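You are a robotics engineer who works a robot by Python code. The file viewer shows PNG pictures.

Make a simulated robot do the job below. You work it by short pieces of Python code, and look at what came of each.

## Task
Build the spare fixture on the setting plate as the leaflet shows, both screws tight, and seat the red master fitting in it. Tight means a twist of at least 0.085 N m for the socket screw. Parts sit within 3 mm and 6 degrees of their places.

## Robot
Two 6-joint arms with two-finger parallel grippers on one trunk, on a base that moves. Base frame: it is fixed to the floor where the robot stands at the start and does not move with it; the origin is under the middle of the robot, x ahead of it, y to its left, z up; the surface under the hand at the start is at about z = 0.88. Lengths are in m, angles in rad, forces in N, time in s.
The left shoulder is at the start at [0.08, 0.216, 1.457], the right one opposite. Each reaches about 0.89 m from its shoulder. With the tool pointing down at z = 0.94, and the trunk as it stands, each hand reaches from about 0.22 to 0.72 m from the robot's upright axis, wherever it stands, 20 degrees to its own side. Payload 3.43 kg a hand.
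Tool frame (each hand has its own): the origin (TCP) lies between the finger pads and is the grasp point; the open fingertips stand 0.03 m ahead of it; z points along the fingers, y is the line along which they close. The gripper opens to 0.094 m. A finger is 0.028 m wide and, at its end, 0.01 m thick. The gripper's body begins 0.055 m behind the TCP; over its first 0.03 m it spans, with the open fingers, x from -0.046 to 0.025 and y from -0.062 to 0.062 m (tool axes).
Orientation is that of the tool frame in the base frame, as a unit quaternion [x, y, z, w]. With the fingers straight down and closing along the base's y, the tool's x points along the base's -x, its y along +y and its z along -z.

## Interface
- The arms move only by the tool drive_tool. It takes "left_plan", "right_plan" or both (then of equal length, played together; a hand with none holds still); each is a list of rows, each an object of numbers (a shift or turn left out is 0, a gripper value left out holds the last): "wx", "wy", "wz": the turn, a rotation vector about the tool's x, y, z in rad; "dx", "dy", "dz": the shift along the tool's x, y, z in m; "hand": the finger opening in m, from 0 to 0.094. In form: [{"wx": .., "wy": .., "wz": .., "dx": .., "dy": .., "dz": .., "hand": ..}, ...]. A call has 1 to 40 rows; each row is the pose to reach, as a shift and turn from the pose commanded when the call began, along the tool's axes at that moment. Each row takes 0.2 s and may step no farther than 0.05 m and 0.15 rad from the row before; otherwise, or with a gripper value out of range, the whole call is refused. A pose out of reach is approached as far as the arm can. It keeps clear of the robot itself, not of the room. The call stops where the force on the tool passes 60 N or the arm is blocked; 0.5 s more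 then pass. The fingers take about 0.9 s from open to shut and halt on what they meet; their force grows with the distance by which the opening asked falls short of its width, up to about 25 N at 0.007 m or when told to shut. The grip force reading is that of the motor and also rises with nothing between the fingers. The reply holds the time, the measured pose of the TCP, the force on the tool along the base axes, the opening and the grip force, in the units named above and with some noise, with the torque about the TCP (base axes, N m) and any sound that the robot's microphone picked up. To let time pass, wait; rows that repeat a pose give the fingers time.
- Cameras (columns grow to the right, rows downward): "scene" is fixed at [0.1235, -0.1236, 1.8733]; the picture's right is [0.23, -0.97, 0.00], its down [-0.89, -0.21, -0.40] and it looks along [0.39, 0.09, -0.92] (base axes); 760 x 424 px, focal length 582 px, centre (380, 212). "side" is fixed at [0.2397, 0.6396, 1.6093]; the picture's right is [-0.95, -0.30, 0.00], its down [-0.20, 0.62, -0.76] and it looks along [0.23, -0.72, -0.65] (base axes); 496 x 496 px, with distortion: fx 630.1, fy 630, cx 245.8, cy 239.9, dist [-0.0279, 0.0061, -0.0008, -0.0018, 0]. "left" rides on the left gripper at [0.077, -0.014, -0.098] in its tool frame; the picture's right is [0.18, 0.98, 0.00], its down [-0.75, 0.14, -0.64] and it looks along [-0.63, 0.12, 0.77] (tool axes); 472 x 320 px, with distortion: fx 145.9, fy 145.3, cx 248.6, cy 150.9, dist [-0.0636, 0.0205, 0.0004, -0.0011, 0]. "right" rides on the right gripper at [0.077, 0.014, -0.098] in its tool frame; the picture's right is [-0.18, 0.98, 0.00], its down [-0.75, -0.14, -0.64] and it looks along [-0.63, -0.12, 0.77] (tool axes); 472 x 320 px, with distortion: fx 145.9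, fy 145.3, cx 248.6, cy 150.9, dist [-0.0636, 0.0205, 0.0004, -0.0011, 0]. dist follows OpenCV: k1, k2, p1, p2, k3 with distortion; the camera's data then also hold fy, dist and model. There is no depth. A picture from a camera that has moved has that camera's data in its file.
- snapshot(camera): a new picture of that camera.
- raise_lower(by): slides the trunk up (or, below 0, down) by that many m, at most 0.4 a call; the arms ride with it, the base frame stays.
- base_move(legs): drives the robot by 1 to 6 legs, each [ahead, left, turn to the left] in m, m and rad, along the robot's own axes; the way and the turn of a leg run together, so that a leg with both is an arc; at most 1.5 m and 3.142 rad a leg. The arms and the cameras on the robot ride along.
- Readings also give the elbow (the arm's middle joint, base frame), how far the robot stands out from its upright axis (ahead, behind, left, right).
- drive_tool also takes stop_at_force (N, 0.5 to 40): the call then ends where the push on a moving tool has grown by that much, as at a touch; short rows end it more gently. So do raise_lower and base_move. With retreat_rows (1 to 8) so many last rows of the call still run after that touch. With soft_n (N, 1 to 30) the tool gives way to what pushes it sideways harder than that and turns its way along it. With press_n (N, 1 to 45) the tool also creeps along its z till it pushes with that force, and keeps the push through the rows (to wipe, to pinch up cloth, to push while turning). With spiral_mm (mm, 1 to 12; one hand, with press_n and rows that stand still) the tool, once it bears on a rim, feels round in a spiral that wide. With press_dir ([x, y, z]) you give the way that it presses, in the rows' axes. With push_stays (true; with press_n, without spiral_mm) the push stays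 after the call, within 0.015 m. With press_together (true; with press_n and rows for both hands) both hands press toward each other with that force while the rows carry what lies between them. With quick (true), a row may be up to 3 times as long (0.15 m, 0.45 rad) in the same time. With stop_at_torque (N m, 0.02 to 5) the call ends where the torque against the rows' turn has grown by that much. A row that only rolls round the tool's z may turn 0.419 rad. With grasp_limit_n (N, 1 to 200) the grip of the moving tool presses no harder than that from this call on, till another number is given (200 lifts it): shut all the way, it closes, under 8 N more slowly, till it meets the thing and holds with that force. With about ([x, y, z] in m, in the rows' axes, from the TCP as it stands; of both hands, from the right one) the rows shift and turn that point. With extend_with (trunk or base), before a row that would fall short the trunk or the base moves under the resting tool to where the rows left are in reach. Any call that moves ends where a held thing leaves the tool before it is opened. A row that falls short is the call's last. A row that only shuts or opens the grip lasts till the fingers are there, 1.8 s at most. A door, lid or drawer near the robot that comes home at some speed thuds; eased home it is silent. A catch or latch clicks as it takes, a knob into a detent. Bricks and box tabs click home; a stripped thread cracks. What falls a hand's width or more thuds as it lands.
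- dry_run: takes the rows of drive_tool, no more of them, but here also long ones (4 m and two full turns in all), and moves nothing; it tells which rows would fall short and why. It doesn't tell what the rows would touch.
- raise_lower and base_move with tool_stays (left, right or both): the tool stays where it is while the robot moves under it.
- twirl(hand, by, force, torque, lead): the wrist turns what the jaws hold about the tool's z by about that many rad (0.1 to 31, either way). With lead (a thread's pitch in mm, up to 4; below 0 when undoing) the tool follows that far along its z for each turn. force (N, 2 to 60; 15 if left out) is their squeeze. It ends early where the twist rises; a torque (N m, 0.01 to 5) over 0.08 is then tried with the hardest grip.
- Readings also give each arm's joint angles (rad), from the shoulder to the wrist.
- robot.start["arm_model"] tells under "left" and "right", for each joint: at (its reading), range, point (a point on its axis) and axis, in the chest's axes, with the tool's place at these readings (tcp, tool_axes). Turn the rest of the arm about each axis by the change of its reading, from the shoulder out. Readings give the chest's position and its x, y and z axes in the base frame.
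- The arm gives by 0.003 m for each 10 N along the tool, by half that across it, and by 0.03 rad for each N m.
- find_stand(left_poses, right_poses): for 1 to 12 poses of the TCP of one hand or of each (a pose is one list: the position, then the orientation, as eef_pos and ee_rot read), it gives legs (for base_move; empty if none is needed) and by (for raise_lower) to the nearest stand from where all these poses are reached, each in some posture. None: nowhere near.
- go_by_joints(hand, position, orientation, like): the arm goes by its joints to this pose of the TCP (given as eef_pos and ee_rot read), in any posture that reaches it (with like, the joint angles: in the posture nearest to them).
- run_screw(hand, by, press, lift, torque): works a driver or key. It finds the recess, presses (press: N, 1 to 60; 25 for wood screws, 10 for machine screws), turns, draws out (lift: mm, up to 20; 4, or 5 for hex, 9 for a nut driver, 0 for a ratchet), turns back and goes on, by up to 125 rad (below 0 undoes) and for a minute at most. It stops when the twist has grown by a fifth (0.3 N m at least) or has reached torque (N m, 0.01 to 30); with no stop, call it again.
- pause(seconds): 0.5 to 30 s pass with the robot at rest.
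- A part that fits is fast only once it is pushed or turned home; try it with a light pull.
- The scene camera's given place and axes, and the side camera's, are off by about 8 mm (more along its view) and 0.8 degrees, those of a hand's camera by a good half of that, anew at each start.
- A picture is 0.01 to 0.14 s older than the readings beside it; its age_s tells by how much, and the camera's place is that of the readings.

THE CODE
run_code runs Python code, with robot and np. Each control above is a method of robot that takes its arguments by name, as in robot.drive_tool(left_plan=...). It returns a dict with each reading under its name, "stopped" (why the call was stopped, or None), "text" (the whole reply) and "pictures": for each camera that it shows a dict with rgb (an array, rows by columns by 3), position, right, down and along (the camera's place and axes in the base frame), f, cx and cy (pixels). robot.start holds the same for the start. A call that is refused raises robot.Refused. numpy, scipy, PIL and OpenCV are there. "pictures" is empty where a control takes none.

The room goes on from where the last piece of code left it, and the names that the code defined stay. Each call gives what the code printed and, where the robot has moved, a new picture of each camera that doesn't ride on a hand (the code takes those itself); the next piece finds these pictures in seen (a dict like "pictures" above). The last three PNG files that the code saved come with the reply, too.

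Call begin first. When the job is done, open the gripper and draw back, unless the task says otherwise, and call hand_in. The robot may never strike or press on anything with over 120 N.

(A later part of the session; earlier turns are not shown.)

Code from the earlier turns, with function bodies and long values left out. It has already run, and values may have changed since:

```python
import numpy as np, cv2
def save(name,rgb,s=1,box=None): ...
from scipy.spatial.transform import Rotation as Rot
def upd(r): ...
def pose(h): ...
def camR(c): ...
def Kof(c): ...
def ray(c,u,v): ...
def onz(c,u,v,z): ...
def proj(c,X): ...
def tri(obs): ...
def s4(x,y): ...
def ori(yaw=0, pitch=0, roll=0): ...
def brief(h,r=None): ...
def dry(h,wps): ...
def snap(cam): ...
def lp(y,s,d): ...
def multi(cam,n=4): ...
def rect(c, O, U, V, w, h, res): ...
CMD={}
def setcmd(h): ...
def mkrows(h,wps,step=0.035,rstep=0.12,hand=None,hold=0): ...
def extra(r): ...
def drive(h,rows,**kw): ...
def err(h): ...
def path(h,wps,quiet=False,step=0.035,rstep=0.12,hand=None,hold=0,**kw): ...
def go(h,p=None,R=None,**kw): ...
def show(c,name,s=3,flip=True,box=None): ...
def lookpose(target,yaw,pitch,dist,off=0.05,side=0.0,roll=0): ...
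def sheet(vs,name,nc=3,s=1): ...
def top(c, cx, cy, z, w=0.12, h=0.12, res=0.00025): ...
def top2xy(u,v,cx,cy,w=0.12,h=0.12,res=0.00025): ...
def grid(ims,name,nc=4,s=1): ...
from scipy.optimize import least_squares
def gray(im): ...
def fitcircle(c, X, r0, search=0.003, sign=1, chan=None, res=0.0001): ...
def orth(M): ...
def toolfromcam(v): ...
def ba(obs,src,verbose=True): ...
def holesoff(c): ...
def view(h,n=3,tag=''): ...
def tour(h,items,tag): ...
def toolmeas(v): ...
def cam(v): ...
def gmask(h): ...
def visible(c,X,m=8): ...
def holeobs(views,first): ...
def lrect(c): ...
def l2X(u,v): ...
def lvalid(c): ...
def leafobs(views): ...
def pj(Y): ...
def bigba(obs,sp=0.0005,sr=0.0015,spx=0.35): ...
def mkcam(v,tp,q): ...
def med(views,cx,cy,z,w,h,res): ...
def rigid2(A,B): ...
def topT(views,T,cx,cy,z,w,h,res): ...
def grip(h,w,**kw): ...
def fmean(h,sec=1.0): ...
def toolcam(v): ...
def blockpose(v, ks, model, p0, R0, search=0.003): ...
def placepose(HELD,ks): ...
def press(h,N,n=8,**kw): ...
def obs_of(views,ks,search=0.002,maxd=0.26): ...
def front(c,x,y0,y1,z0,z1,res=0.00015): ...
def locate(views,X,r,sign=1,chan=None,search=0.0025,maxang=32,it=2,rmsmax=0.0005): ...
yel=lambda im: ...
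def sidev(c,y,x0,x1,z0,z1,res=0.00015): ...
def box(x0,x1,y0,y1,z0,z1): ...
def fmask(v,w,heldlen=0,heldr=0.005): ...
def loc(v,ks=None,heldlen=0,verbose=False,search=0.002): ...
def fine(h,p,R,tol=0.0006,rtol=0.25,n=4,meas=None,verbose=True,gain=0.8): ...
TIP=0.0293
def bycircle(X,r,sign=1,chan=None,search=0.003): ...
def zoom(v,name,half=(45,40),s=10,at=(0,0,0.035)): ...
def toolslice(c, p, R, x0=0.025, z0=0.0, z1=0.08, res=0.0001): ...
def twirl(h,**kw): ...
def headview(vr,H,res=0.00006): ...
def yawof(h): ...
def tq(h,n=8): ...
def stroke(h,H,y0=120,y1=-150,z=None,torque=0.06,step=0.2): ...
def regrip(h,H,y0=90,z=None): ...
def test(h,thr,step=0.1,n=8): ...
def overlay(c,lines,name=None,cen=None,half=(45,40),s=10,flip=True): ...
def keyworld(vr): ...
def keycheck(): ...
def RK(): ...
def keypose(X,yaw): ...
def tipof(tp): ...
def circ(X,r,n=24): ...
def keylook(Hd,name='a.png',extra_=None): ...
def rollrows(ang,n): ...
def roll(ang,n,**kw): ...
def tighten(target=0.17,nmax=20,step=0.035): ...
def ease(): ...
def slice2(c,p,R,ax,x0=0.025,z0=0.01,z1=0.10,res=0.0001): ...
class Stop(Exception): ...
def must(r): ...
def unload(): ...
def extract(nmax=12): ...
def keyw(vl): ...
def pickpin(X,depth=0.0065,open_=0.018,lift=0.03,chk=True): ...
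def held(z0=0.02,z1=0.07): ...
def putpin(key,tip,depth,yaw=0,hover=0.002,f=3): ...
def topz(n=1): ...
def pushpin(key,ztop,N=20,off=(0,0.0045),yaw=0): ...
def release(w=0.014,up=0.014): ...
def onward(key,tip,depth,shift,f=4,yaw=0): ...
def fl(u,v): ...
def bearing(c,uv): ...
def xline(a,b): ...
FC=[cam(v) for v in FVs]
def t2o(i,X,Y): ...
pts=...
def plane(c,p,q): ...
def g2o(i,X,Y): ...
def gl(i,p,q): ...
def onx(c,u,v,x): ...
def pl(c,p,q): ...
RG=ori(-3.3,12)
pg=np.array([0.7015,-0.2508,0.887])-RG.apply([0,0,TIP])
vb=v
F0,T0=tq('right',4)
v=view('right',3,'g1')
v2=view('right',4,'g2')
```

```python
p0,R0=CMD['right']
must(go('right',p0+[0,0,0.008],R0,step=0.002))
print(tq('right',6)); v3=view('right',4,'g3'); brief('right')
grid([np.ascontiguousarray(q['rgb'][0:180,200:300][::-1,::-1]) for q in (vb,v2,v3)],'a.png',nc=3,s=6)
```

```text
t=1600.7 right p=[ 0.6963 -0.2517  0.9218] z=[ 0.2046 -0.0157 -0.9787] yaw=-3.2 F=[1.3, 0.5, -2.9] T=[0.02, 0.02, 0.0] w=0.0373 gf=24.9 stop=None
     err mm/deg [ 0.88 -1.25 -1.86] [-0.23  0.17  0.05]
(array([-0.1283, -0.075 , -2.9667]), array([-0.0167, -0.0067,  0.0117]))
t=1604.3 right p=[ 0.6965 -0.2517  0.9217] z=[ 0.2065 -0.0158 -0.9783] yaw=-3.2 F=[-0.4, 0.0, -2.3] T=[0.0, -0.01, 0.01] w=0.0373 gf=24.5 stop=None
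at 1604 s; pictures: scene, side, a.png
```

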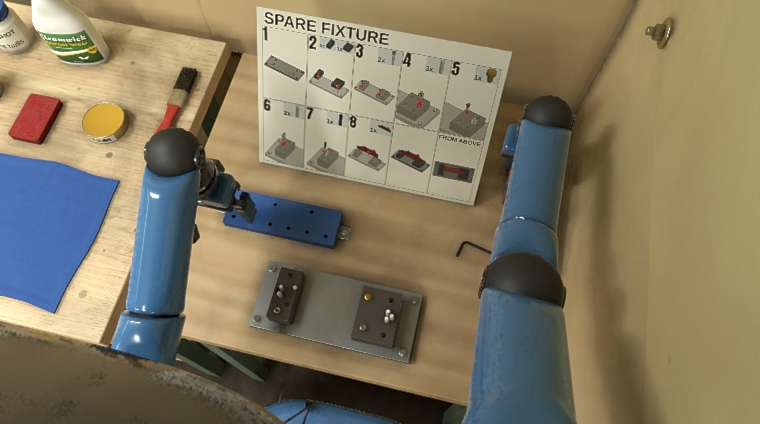

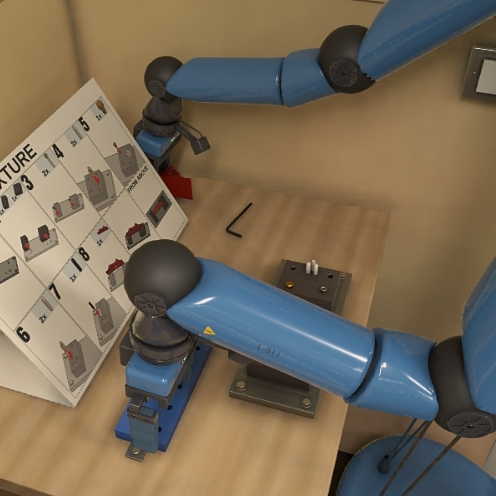

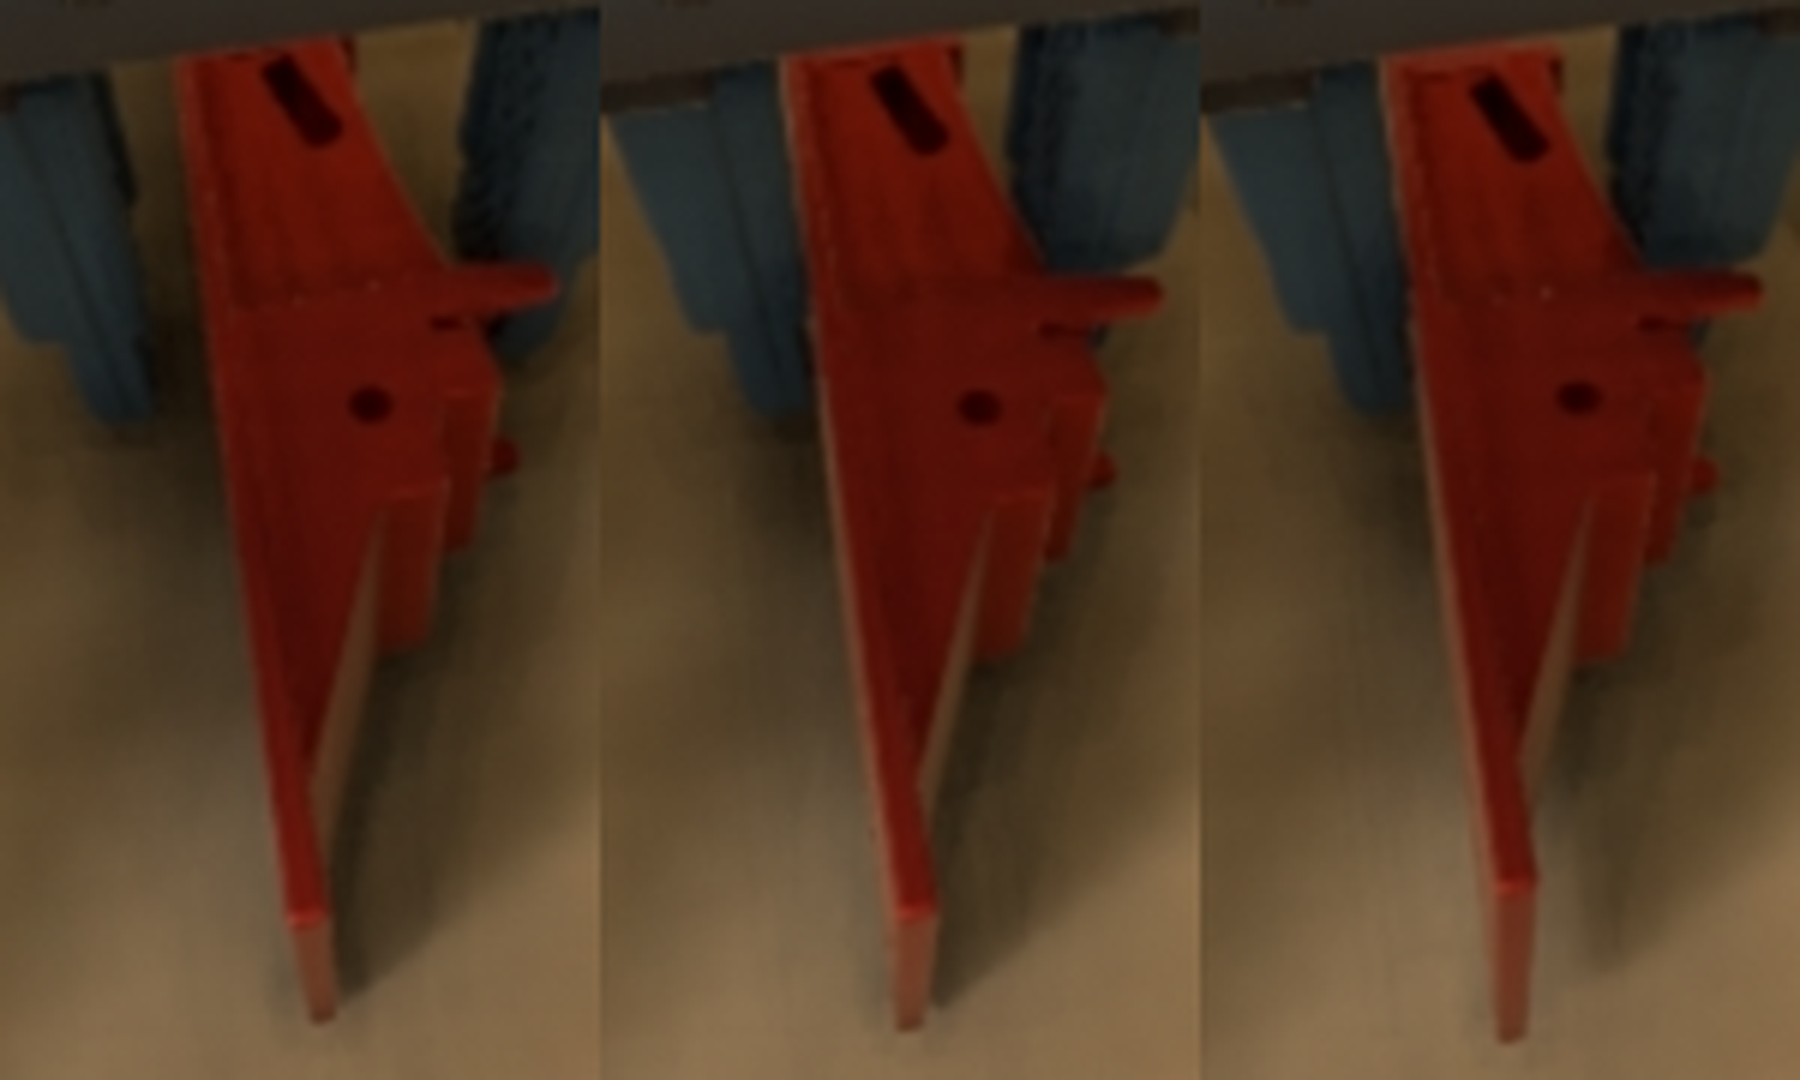

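```python
must(go('right',[0.69,-0.255,0.955],RG,step=0.008,stop_at_force=4))
must(go('right',[0.56,-0.255,0.975],RG,step=0.015,stop_at_force=4))
v4=view('right',4,'g4')
must(go('right',[0.47,-0.20,0.985],RG,step=0.015))
r=upd(robot.raise_lower(by=0.048,tool_stays='right')); print(r['stopped'],extra(r)); setcmd('left'); setcmd('right'); brief('left'); brief('right')
wps=[([0.46,-0.15,0.995],ori(45,12)),([0.45,-0.10,0.995],ori(90,12))]
print(dry('right',wps)); print(dry('right',wps+[([0.365,0.01,0.995],ori(90,12)),([0.365,0.01,0.955],ori(90,12))]))
v5=view('right',4,'g5')
grid([np.ascontiguousarray(q['rgb'][0:180,200:300][::-1,::-1]) for q in (v3,v4,v5)],'a.png',nc=3,s=6)
```

```text
t=1606.1 right p=[ 0.6908 -0.256   0.9536] z=[ 0.2046 -0.0157 -0.9787] yaw=-3.2 F=[-0.6, -0.5, -1.8] T=[0.02, 0.01, 0.01] w=0.0373 gf=24.8 stop=None
     err mm/deg [ 0.8 -1.  -1.4] [-0.23  0.17  0.05]
t=1611.8 right p=[ 0.5598 -0.2555  0.9747] z=[ 0.2065 -0.0158 -0.9783] yaw=-3.2 F=[-1.1, -0.5, -3.1] T=[0.0, 0.03, -0.02] w=0.0374 gf=24.6 stop=None
     err mm/deg [-0.2 -0.5 -0.3] [-0.23  0.06  0.05]
t=1614.3 right p=[ 0.4688 -0.2009  0.9839] z=[ 0.2065 -0.0158 -0.9783] yaw=-3.2 F=[0.3, 0.6, -2.2] T=[-0.02, 0.01, -0.02] w=0.0374 gf=25.0 stop=None
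     err mm/deg [-1.2 -0.9 -1.1] [-0.23  0.06  0.05]
None []
t=1615.8 left p=[0.4584 0.2506 1.028 ] z=[ 0.0899 -0.004  -0.9959] yaw=0.0 F=[-0.8, -0.4, 0.0] T=[-0.02, 0.01, 0.01] w=0.0942 gf=0.1 stop=None
t=1615.8 right p=[ 0.4689 -0.2018  0.9836] z=[ 0.2046 -0.0157 -0.9787] yaw=-3.2 F=[0.0, -0.5, -3.4] T=[-0.02, 0.03, 0.03] w=0.0374 gf=24.1 stop=None
every row is in reach
every row is in reach
at 1616 s; pictures: scene, side, a.png
```

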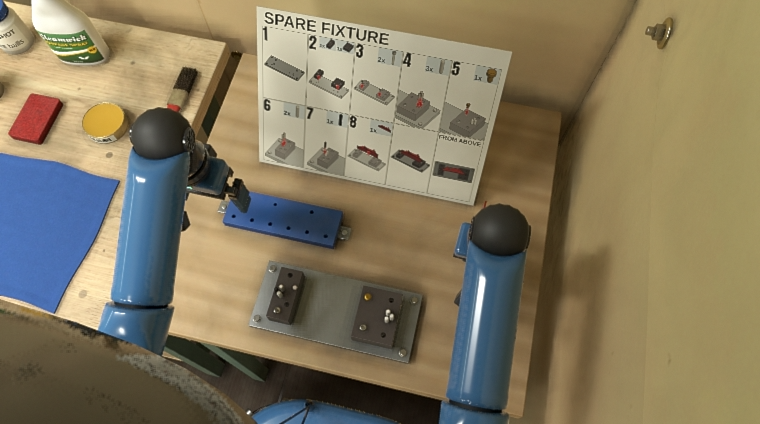

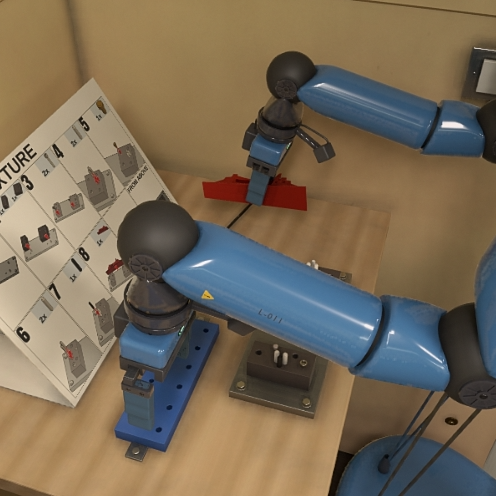

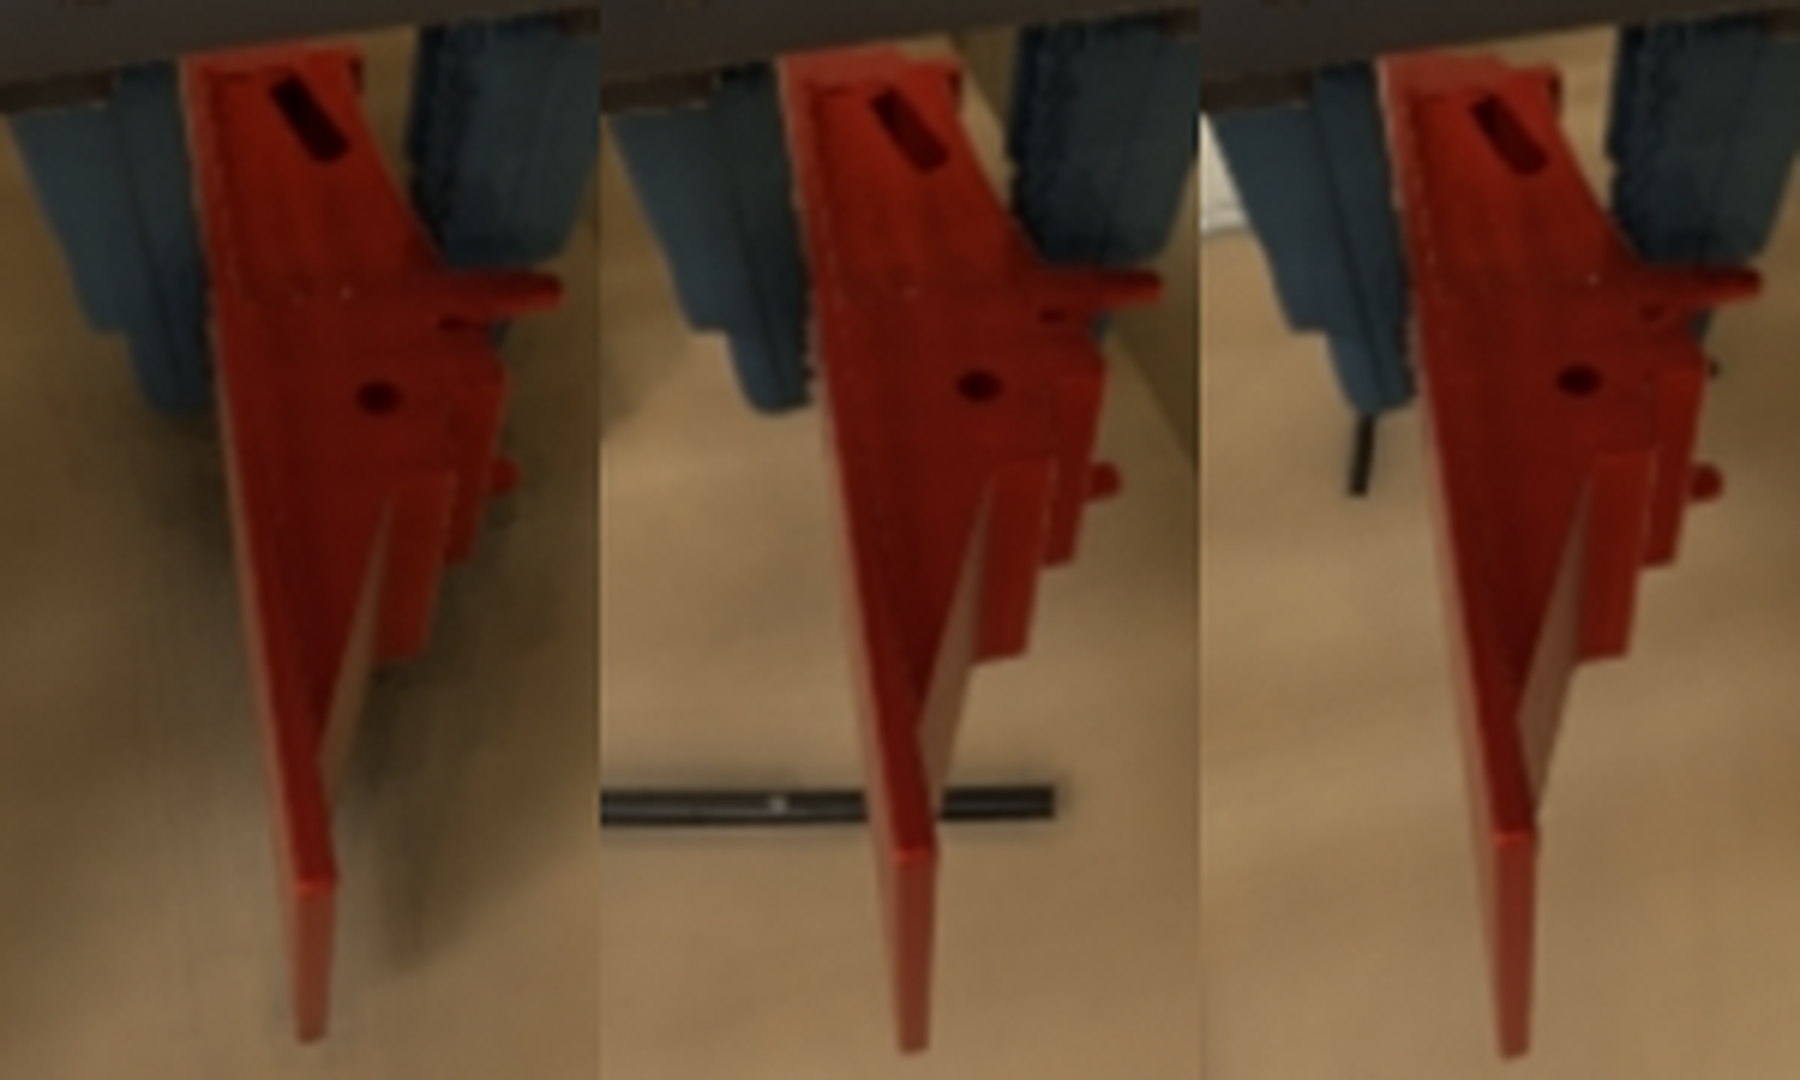

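```python
def h2o(X,Y):
    X=X%600
    return 200+99-((X+.5)/6-.5), 179-((Y+.5)/6-.5)
obs={'vb':(vb,{'B':(307,914),'A':(322,1020),'hole':(370,404),'spT':(556,285),'spB':(518,457),'winN':(326,141),'winF':(274,62)}),
'v2':(v2,{'B':(914,909),'A':(909,1028),'hole':(980,407),'spT':(1162,295),'spB':(1115,470),'winN':(934,149),'winF':(884,70)}),
'v3':(v3,{'B':(314,882),'A':(311,1040),'hole':(378,397),'spT':(561,291),'spB':(518,477),'winN':(333,157),'winF':(283,80)}),
'v4':(v4,{'B':(914,851),'A':(914,1051),'hole':(979,385),'spT':(1161,287),'spB':(1120,481),'winN':(933,167),'winF':(882,94)}),
'v5':(v5,{'B':(1514,836),'A':(1515,1057),'hole':(1579,380),'spT':(1761,282),'spB':(1722,483),'winN':(1533,171),'winF':(1482,100)})}
# refine model with the close view
cb=cam(vb)
MP={}
for k in obs['vb'][1]:
    ob=[(FC[i],*t2o(i,*xy)) for i,xy in pts[k].items()]+[(cb,*h2o(*obs['vb'][1][k]))]*2
    X,res=tri(ob); MP[k]=X; print(k,np.round(X,4),np.abs(res).max())
tb=toolmeas(vb)
def pnp(v,o):
    ks=list(o); M=tb[1].inv().apply(np.array([MP[k] for k in ks])-tb[0]); uv=np.array([h2o(*o[k]) for k in ks]); c=toolcam(v)
    s=least_squares(lambda x:(proj(c,Rot.from_rotvec(x[3:]).apply(M)+x[:3])-uv).ravel(),np.zeros(6),x_scale=1e-3)
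    return s.x,np.sqrt(np.mean(s.fun**2))
for k,(q,o) in obs.items():
    x,e=pnp(q,o); print(k,'shift tool mm',np.round(x[:3]*1000,1),'rot base deg',np.round(np.degrees(tb[1].apply(x[3:])),1),round(e,2))
sd=seen['side']; save('sd.png',sd['rgb'],8,box=(190,110,340,230))
```

```text
B [ 0.6133 -0.2302  0.9259] 0.8
A [ 0.6129 -0.2293  0.8811] 0.6
hole [ 0.6564 -0.2471  0.921 ] 0.6
spT [ 0.6682 -0.2752  0.9202] 0.8
spB [ 0.6689 -0.275   0.8811] 0.5
winN [ 0.7232 -0.2593  0.9076] 0.4
winF [ 0.746  -0.2555  0.9115] 0.5
vb shift tool mm [ 0.3 -0.2 -0.2] rot base deg [-0.3  0.1 -0.2] 0.23
v2 shift tool mm [ 0.8 -1.3  0.7] rot base deg [ 2.1  0.6 -1. ] 0.26
v3 shift tool mm [ 0.7 -1.3  1.3] rot base deg [ 2.5  3.1 -0.8] 0.25
v4 shift tool mm [ 0.6 -1.2  2. ] rot base deg [ 2.9  5.8 -0.7] 0.29
v5 shift tool mm [ 0.7 -1.2  2. ] rot base deg [ 3.   7.1 -0.6] 0.27
at 1616 s; pictures: sd.png
```

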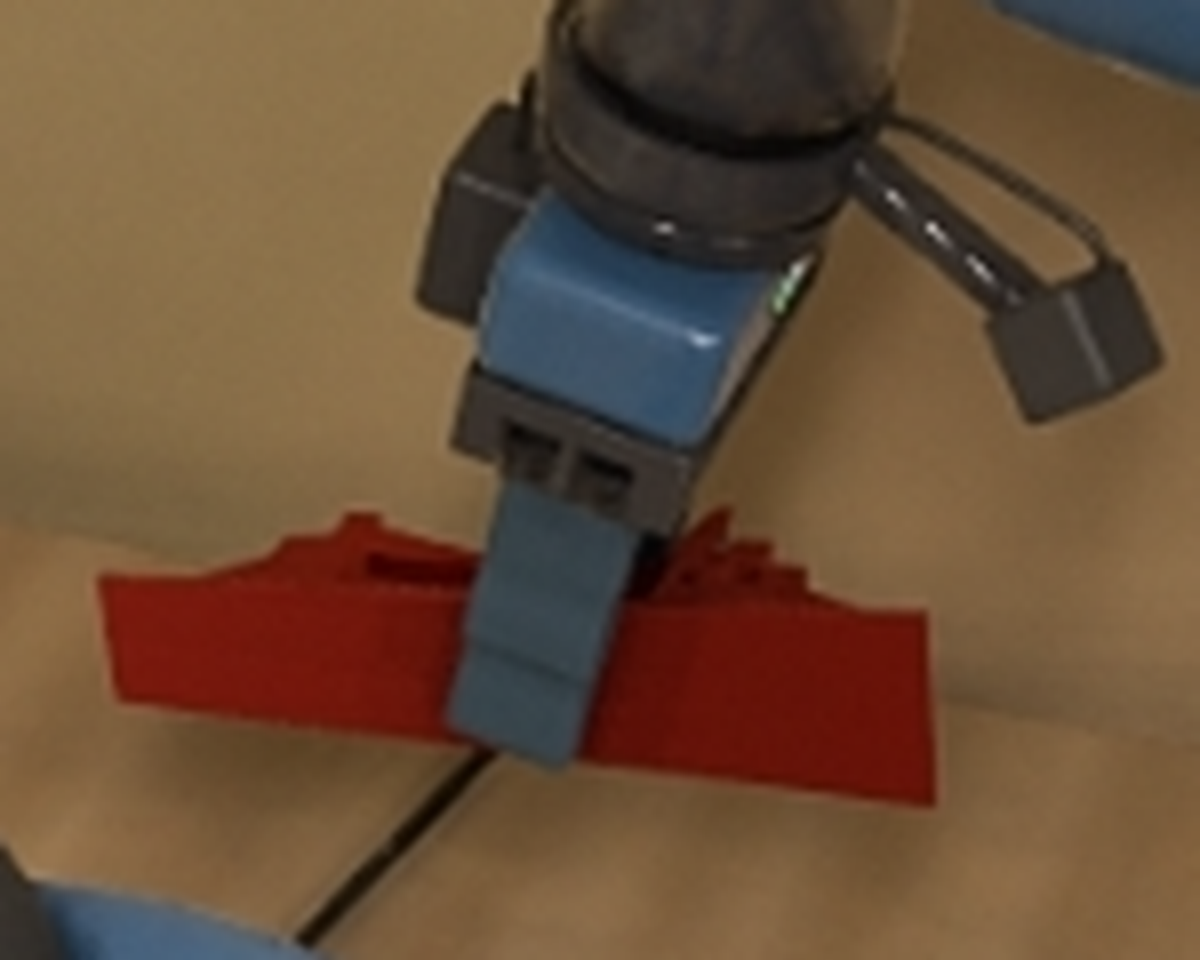

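```python
Rs=ori(-3,20,-2.5)
print(dry('right',[([0.385,-0.225,0.96],Rs),([0.385,-0.225,0.91],Rs)]))
must(path('right',[([0.385,-0.225,0.965],Rs),([0.385,-0.225,0.932],Rs)],step=0.02))
r=go('right',[0.385,-0.225,0.908],Rs,step=0.002,stop_at_force=5)
print(fmean('right',0.5)); v6=view('right',2,'g6'); show(v6,'a.png')
```

```text
every row is in reach
t=1618.2 right p=[ 0.3851 -0.2249  0.9311] z=[ 0.3373 -0.0589 -0.9395] yaw=-2.8 F=[-0.2, 0.3, -2.8] T=[0.0, 0.01, -0.01] w=0.0374 gf=24.7 stop=None
     err mm/deg [ 0.1  0.1 -0.9] [0.09 0.11 0.19]
  >> ["stopped in row 10 (right hand): the force on the tool changed by as much as was asked; the commanded pose now lies on the row's line, as far along as the tool got"]
t=1620.8 right p=[ 0.3858 -0.2241  0.9192] z=[ 0.3409 -0.0613 -0.9381] yaw=-2.9 F=[0.2, -0.1, -2.5] T=[-0.01, -0.03, -0.03] w=0.0374 gf=24.7 stop=stopped in row 10 (right hand): the force on the tool changed by as much as was asked; the commanded pose now lies on the row's line, as far along as the tool got
     err mm/deg [0. 0. 0.] [0. 0. 0.]
(array([ 0.3, -0.7, -2.6]), array([-0.02, -0.03,  0.01]))
at 1622 s; pictures: scene, side, a.png
```

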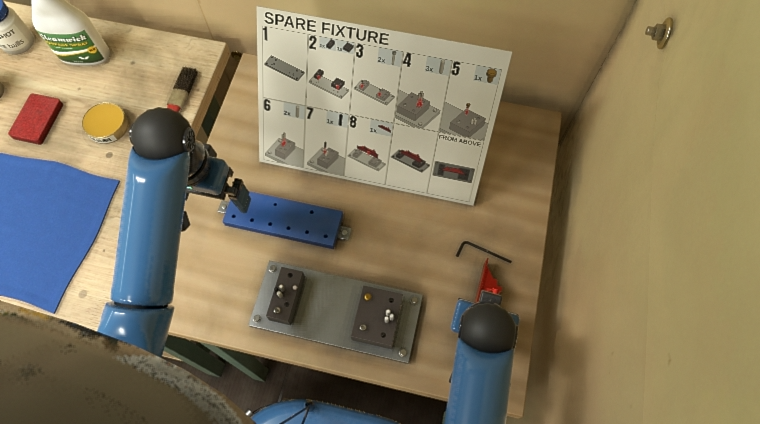

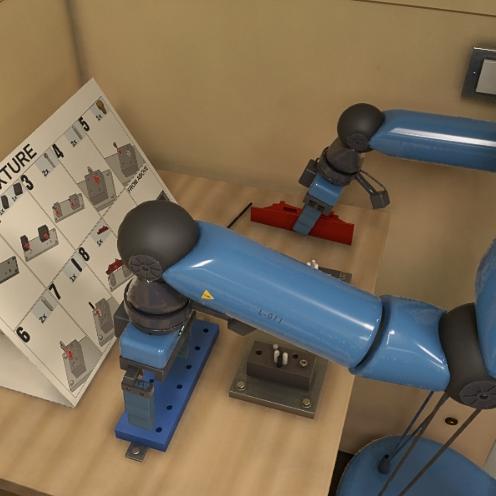

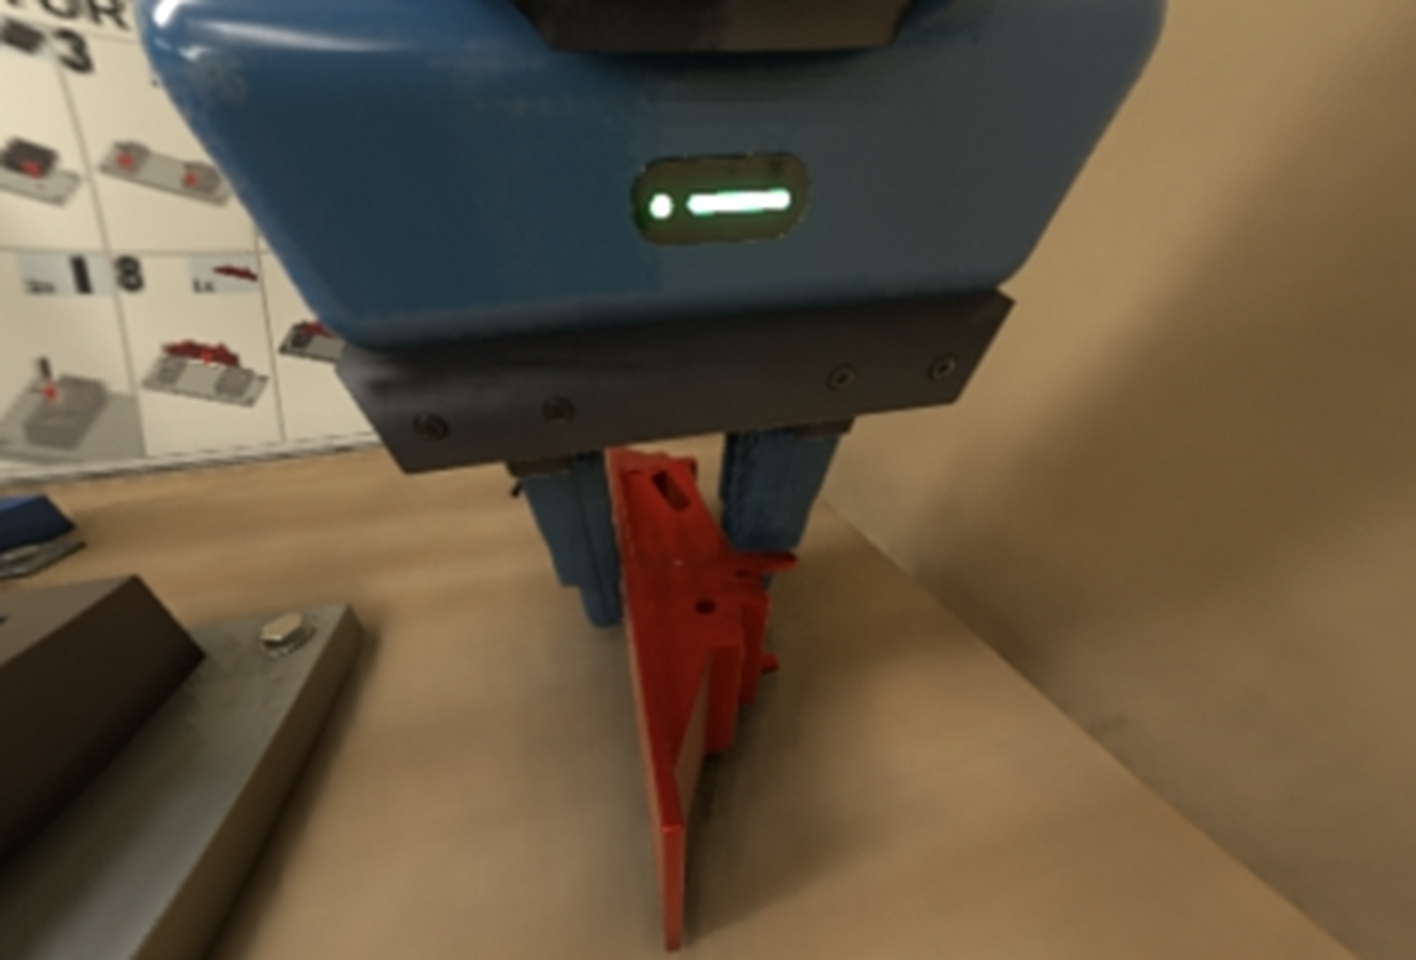

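```python
for i in range(5):
    p0,R0=CMD['right']; go('right',p0-[0,0,0.001],R0,quiet=True); F,T=fmean('right',0.5); print(pose('right')[0],F,T)
    if F[2]>0: break
r=drive('right',[{'hand':0.040},{'hand':0.044},{'hand':0.05},{'hand':0.058}]); brief('right')
v7=view('right',4,'rel'); 
p0,R0=CMD['right']; must(go('right',p0+[0.0,0,0.055],R0,step=0.01,stop_at_force=3)); grip('right',0.094)
HV=tour('right',[([0.38,-0.225,0.90],0,0,0.075,0.045),([0.43,-0.225,0.90],0,0,0.075,0.06),([0.40,-0.225,0.90],40,0,0.075,0.03),([0.39,-0.225,0.90],90,0,0.075,0.0),([0.39,-0.225,0.90],-50,0,0.075,0.02),([0.39,-0.225,0.90],-90,0,0.08,0.0)],'fit4')
sheet(HV,'a.png',nc=2,s=2)
```

```text
[ 0.3854 -0.2241  0.9192] [2.4 0.5 1. ] [-0.05  0.    0.  ]
t=1624.3 right p=[ 0.386  -0.2245  0.9179] z=[ 0.341  -0.0593 -0.9382] yaw=-3.0 F=[-0.3, -0.1, 1.6] T=[0.0, -0.01, -0.02] w=0.0573 gf=0.0 stop=None
t=1627.4 right p=[ 0.3856 -0.225   0.9723] z=[ 0.3428 -0.0593 -0.9375] yaw=-3.0 F=[-0.8, 0.2, 0.9] T=[-0.05, 0.02, 0.0] w=0.0573 gf=0.1 stop=None
     err mm/deg [-0.2 -0.9 -0.9] [ 0.11 -0.12  0.02]
t=1628.3 right p=[ 0.3857 -0.225   0.9721] z=[ 0.3428 -0.0593 -0.9375] yaw=-3.0 F=[0.3, 1.1, -0.6] T=[0.02, -0.01, 0.02] w=0.0933 gf=0.1 stop=None
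at 1644 s; pictures: scene, side, a.png
```

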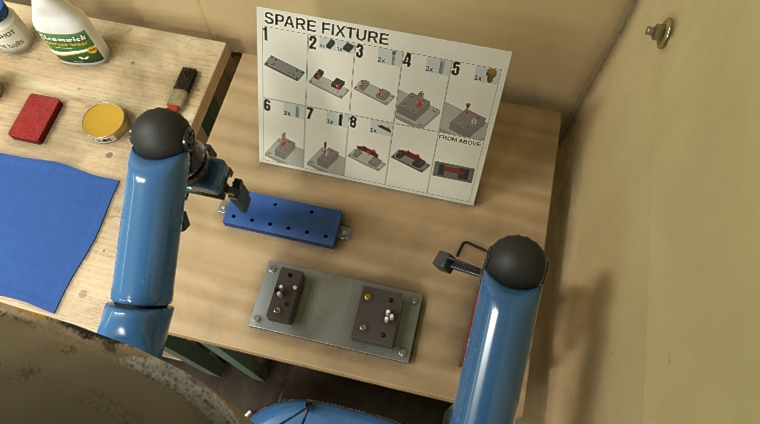

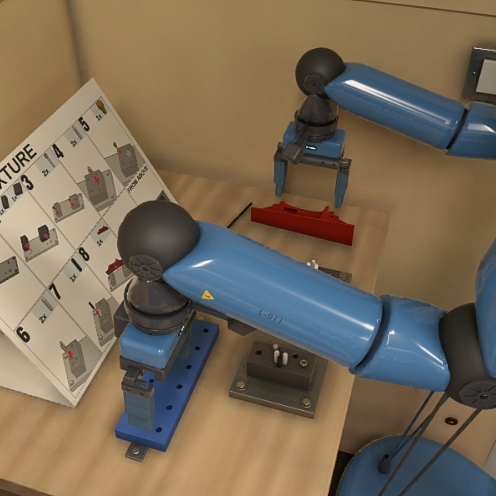

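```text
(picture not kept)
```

```python
def gam(a,k=1.3): return (np.clip(a/255.*k,0,1)**0.85*255).astype(np.uint8)
HC=[cam(v) for v in HV]
def cropf(v,u0,v0,w,h,s):
    # crop given in flipped image coordinates
    a=v['rgb'][::-1,::-1][v0:v0+h,u0:u0+w]
    return cv2.resize(gam(a),None,fx=s,fy=s,interpolation=cv2.INTER_CUBIC)
def unf(u0,v0,s,X,Y): return 471-(u0+(X+.5)/s-.5),319-(v0+(Y+.5)/s-.5)
save('a.png',np.vstack([cropf(HV[3],140,165,180,85,10),cropf(HV[5],130,170,180,85,10)]))
save('b.png',np.hstack([cropf(HV[0],195,160,80,160,8),cropf(HV[2],135,160,140,160,8)]))
save('c.png',cropf(HV[4],165,175,160,125,10))
```

```text
at 1644 s; pictures: a.png, b.png, c.png
```

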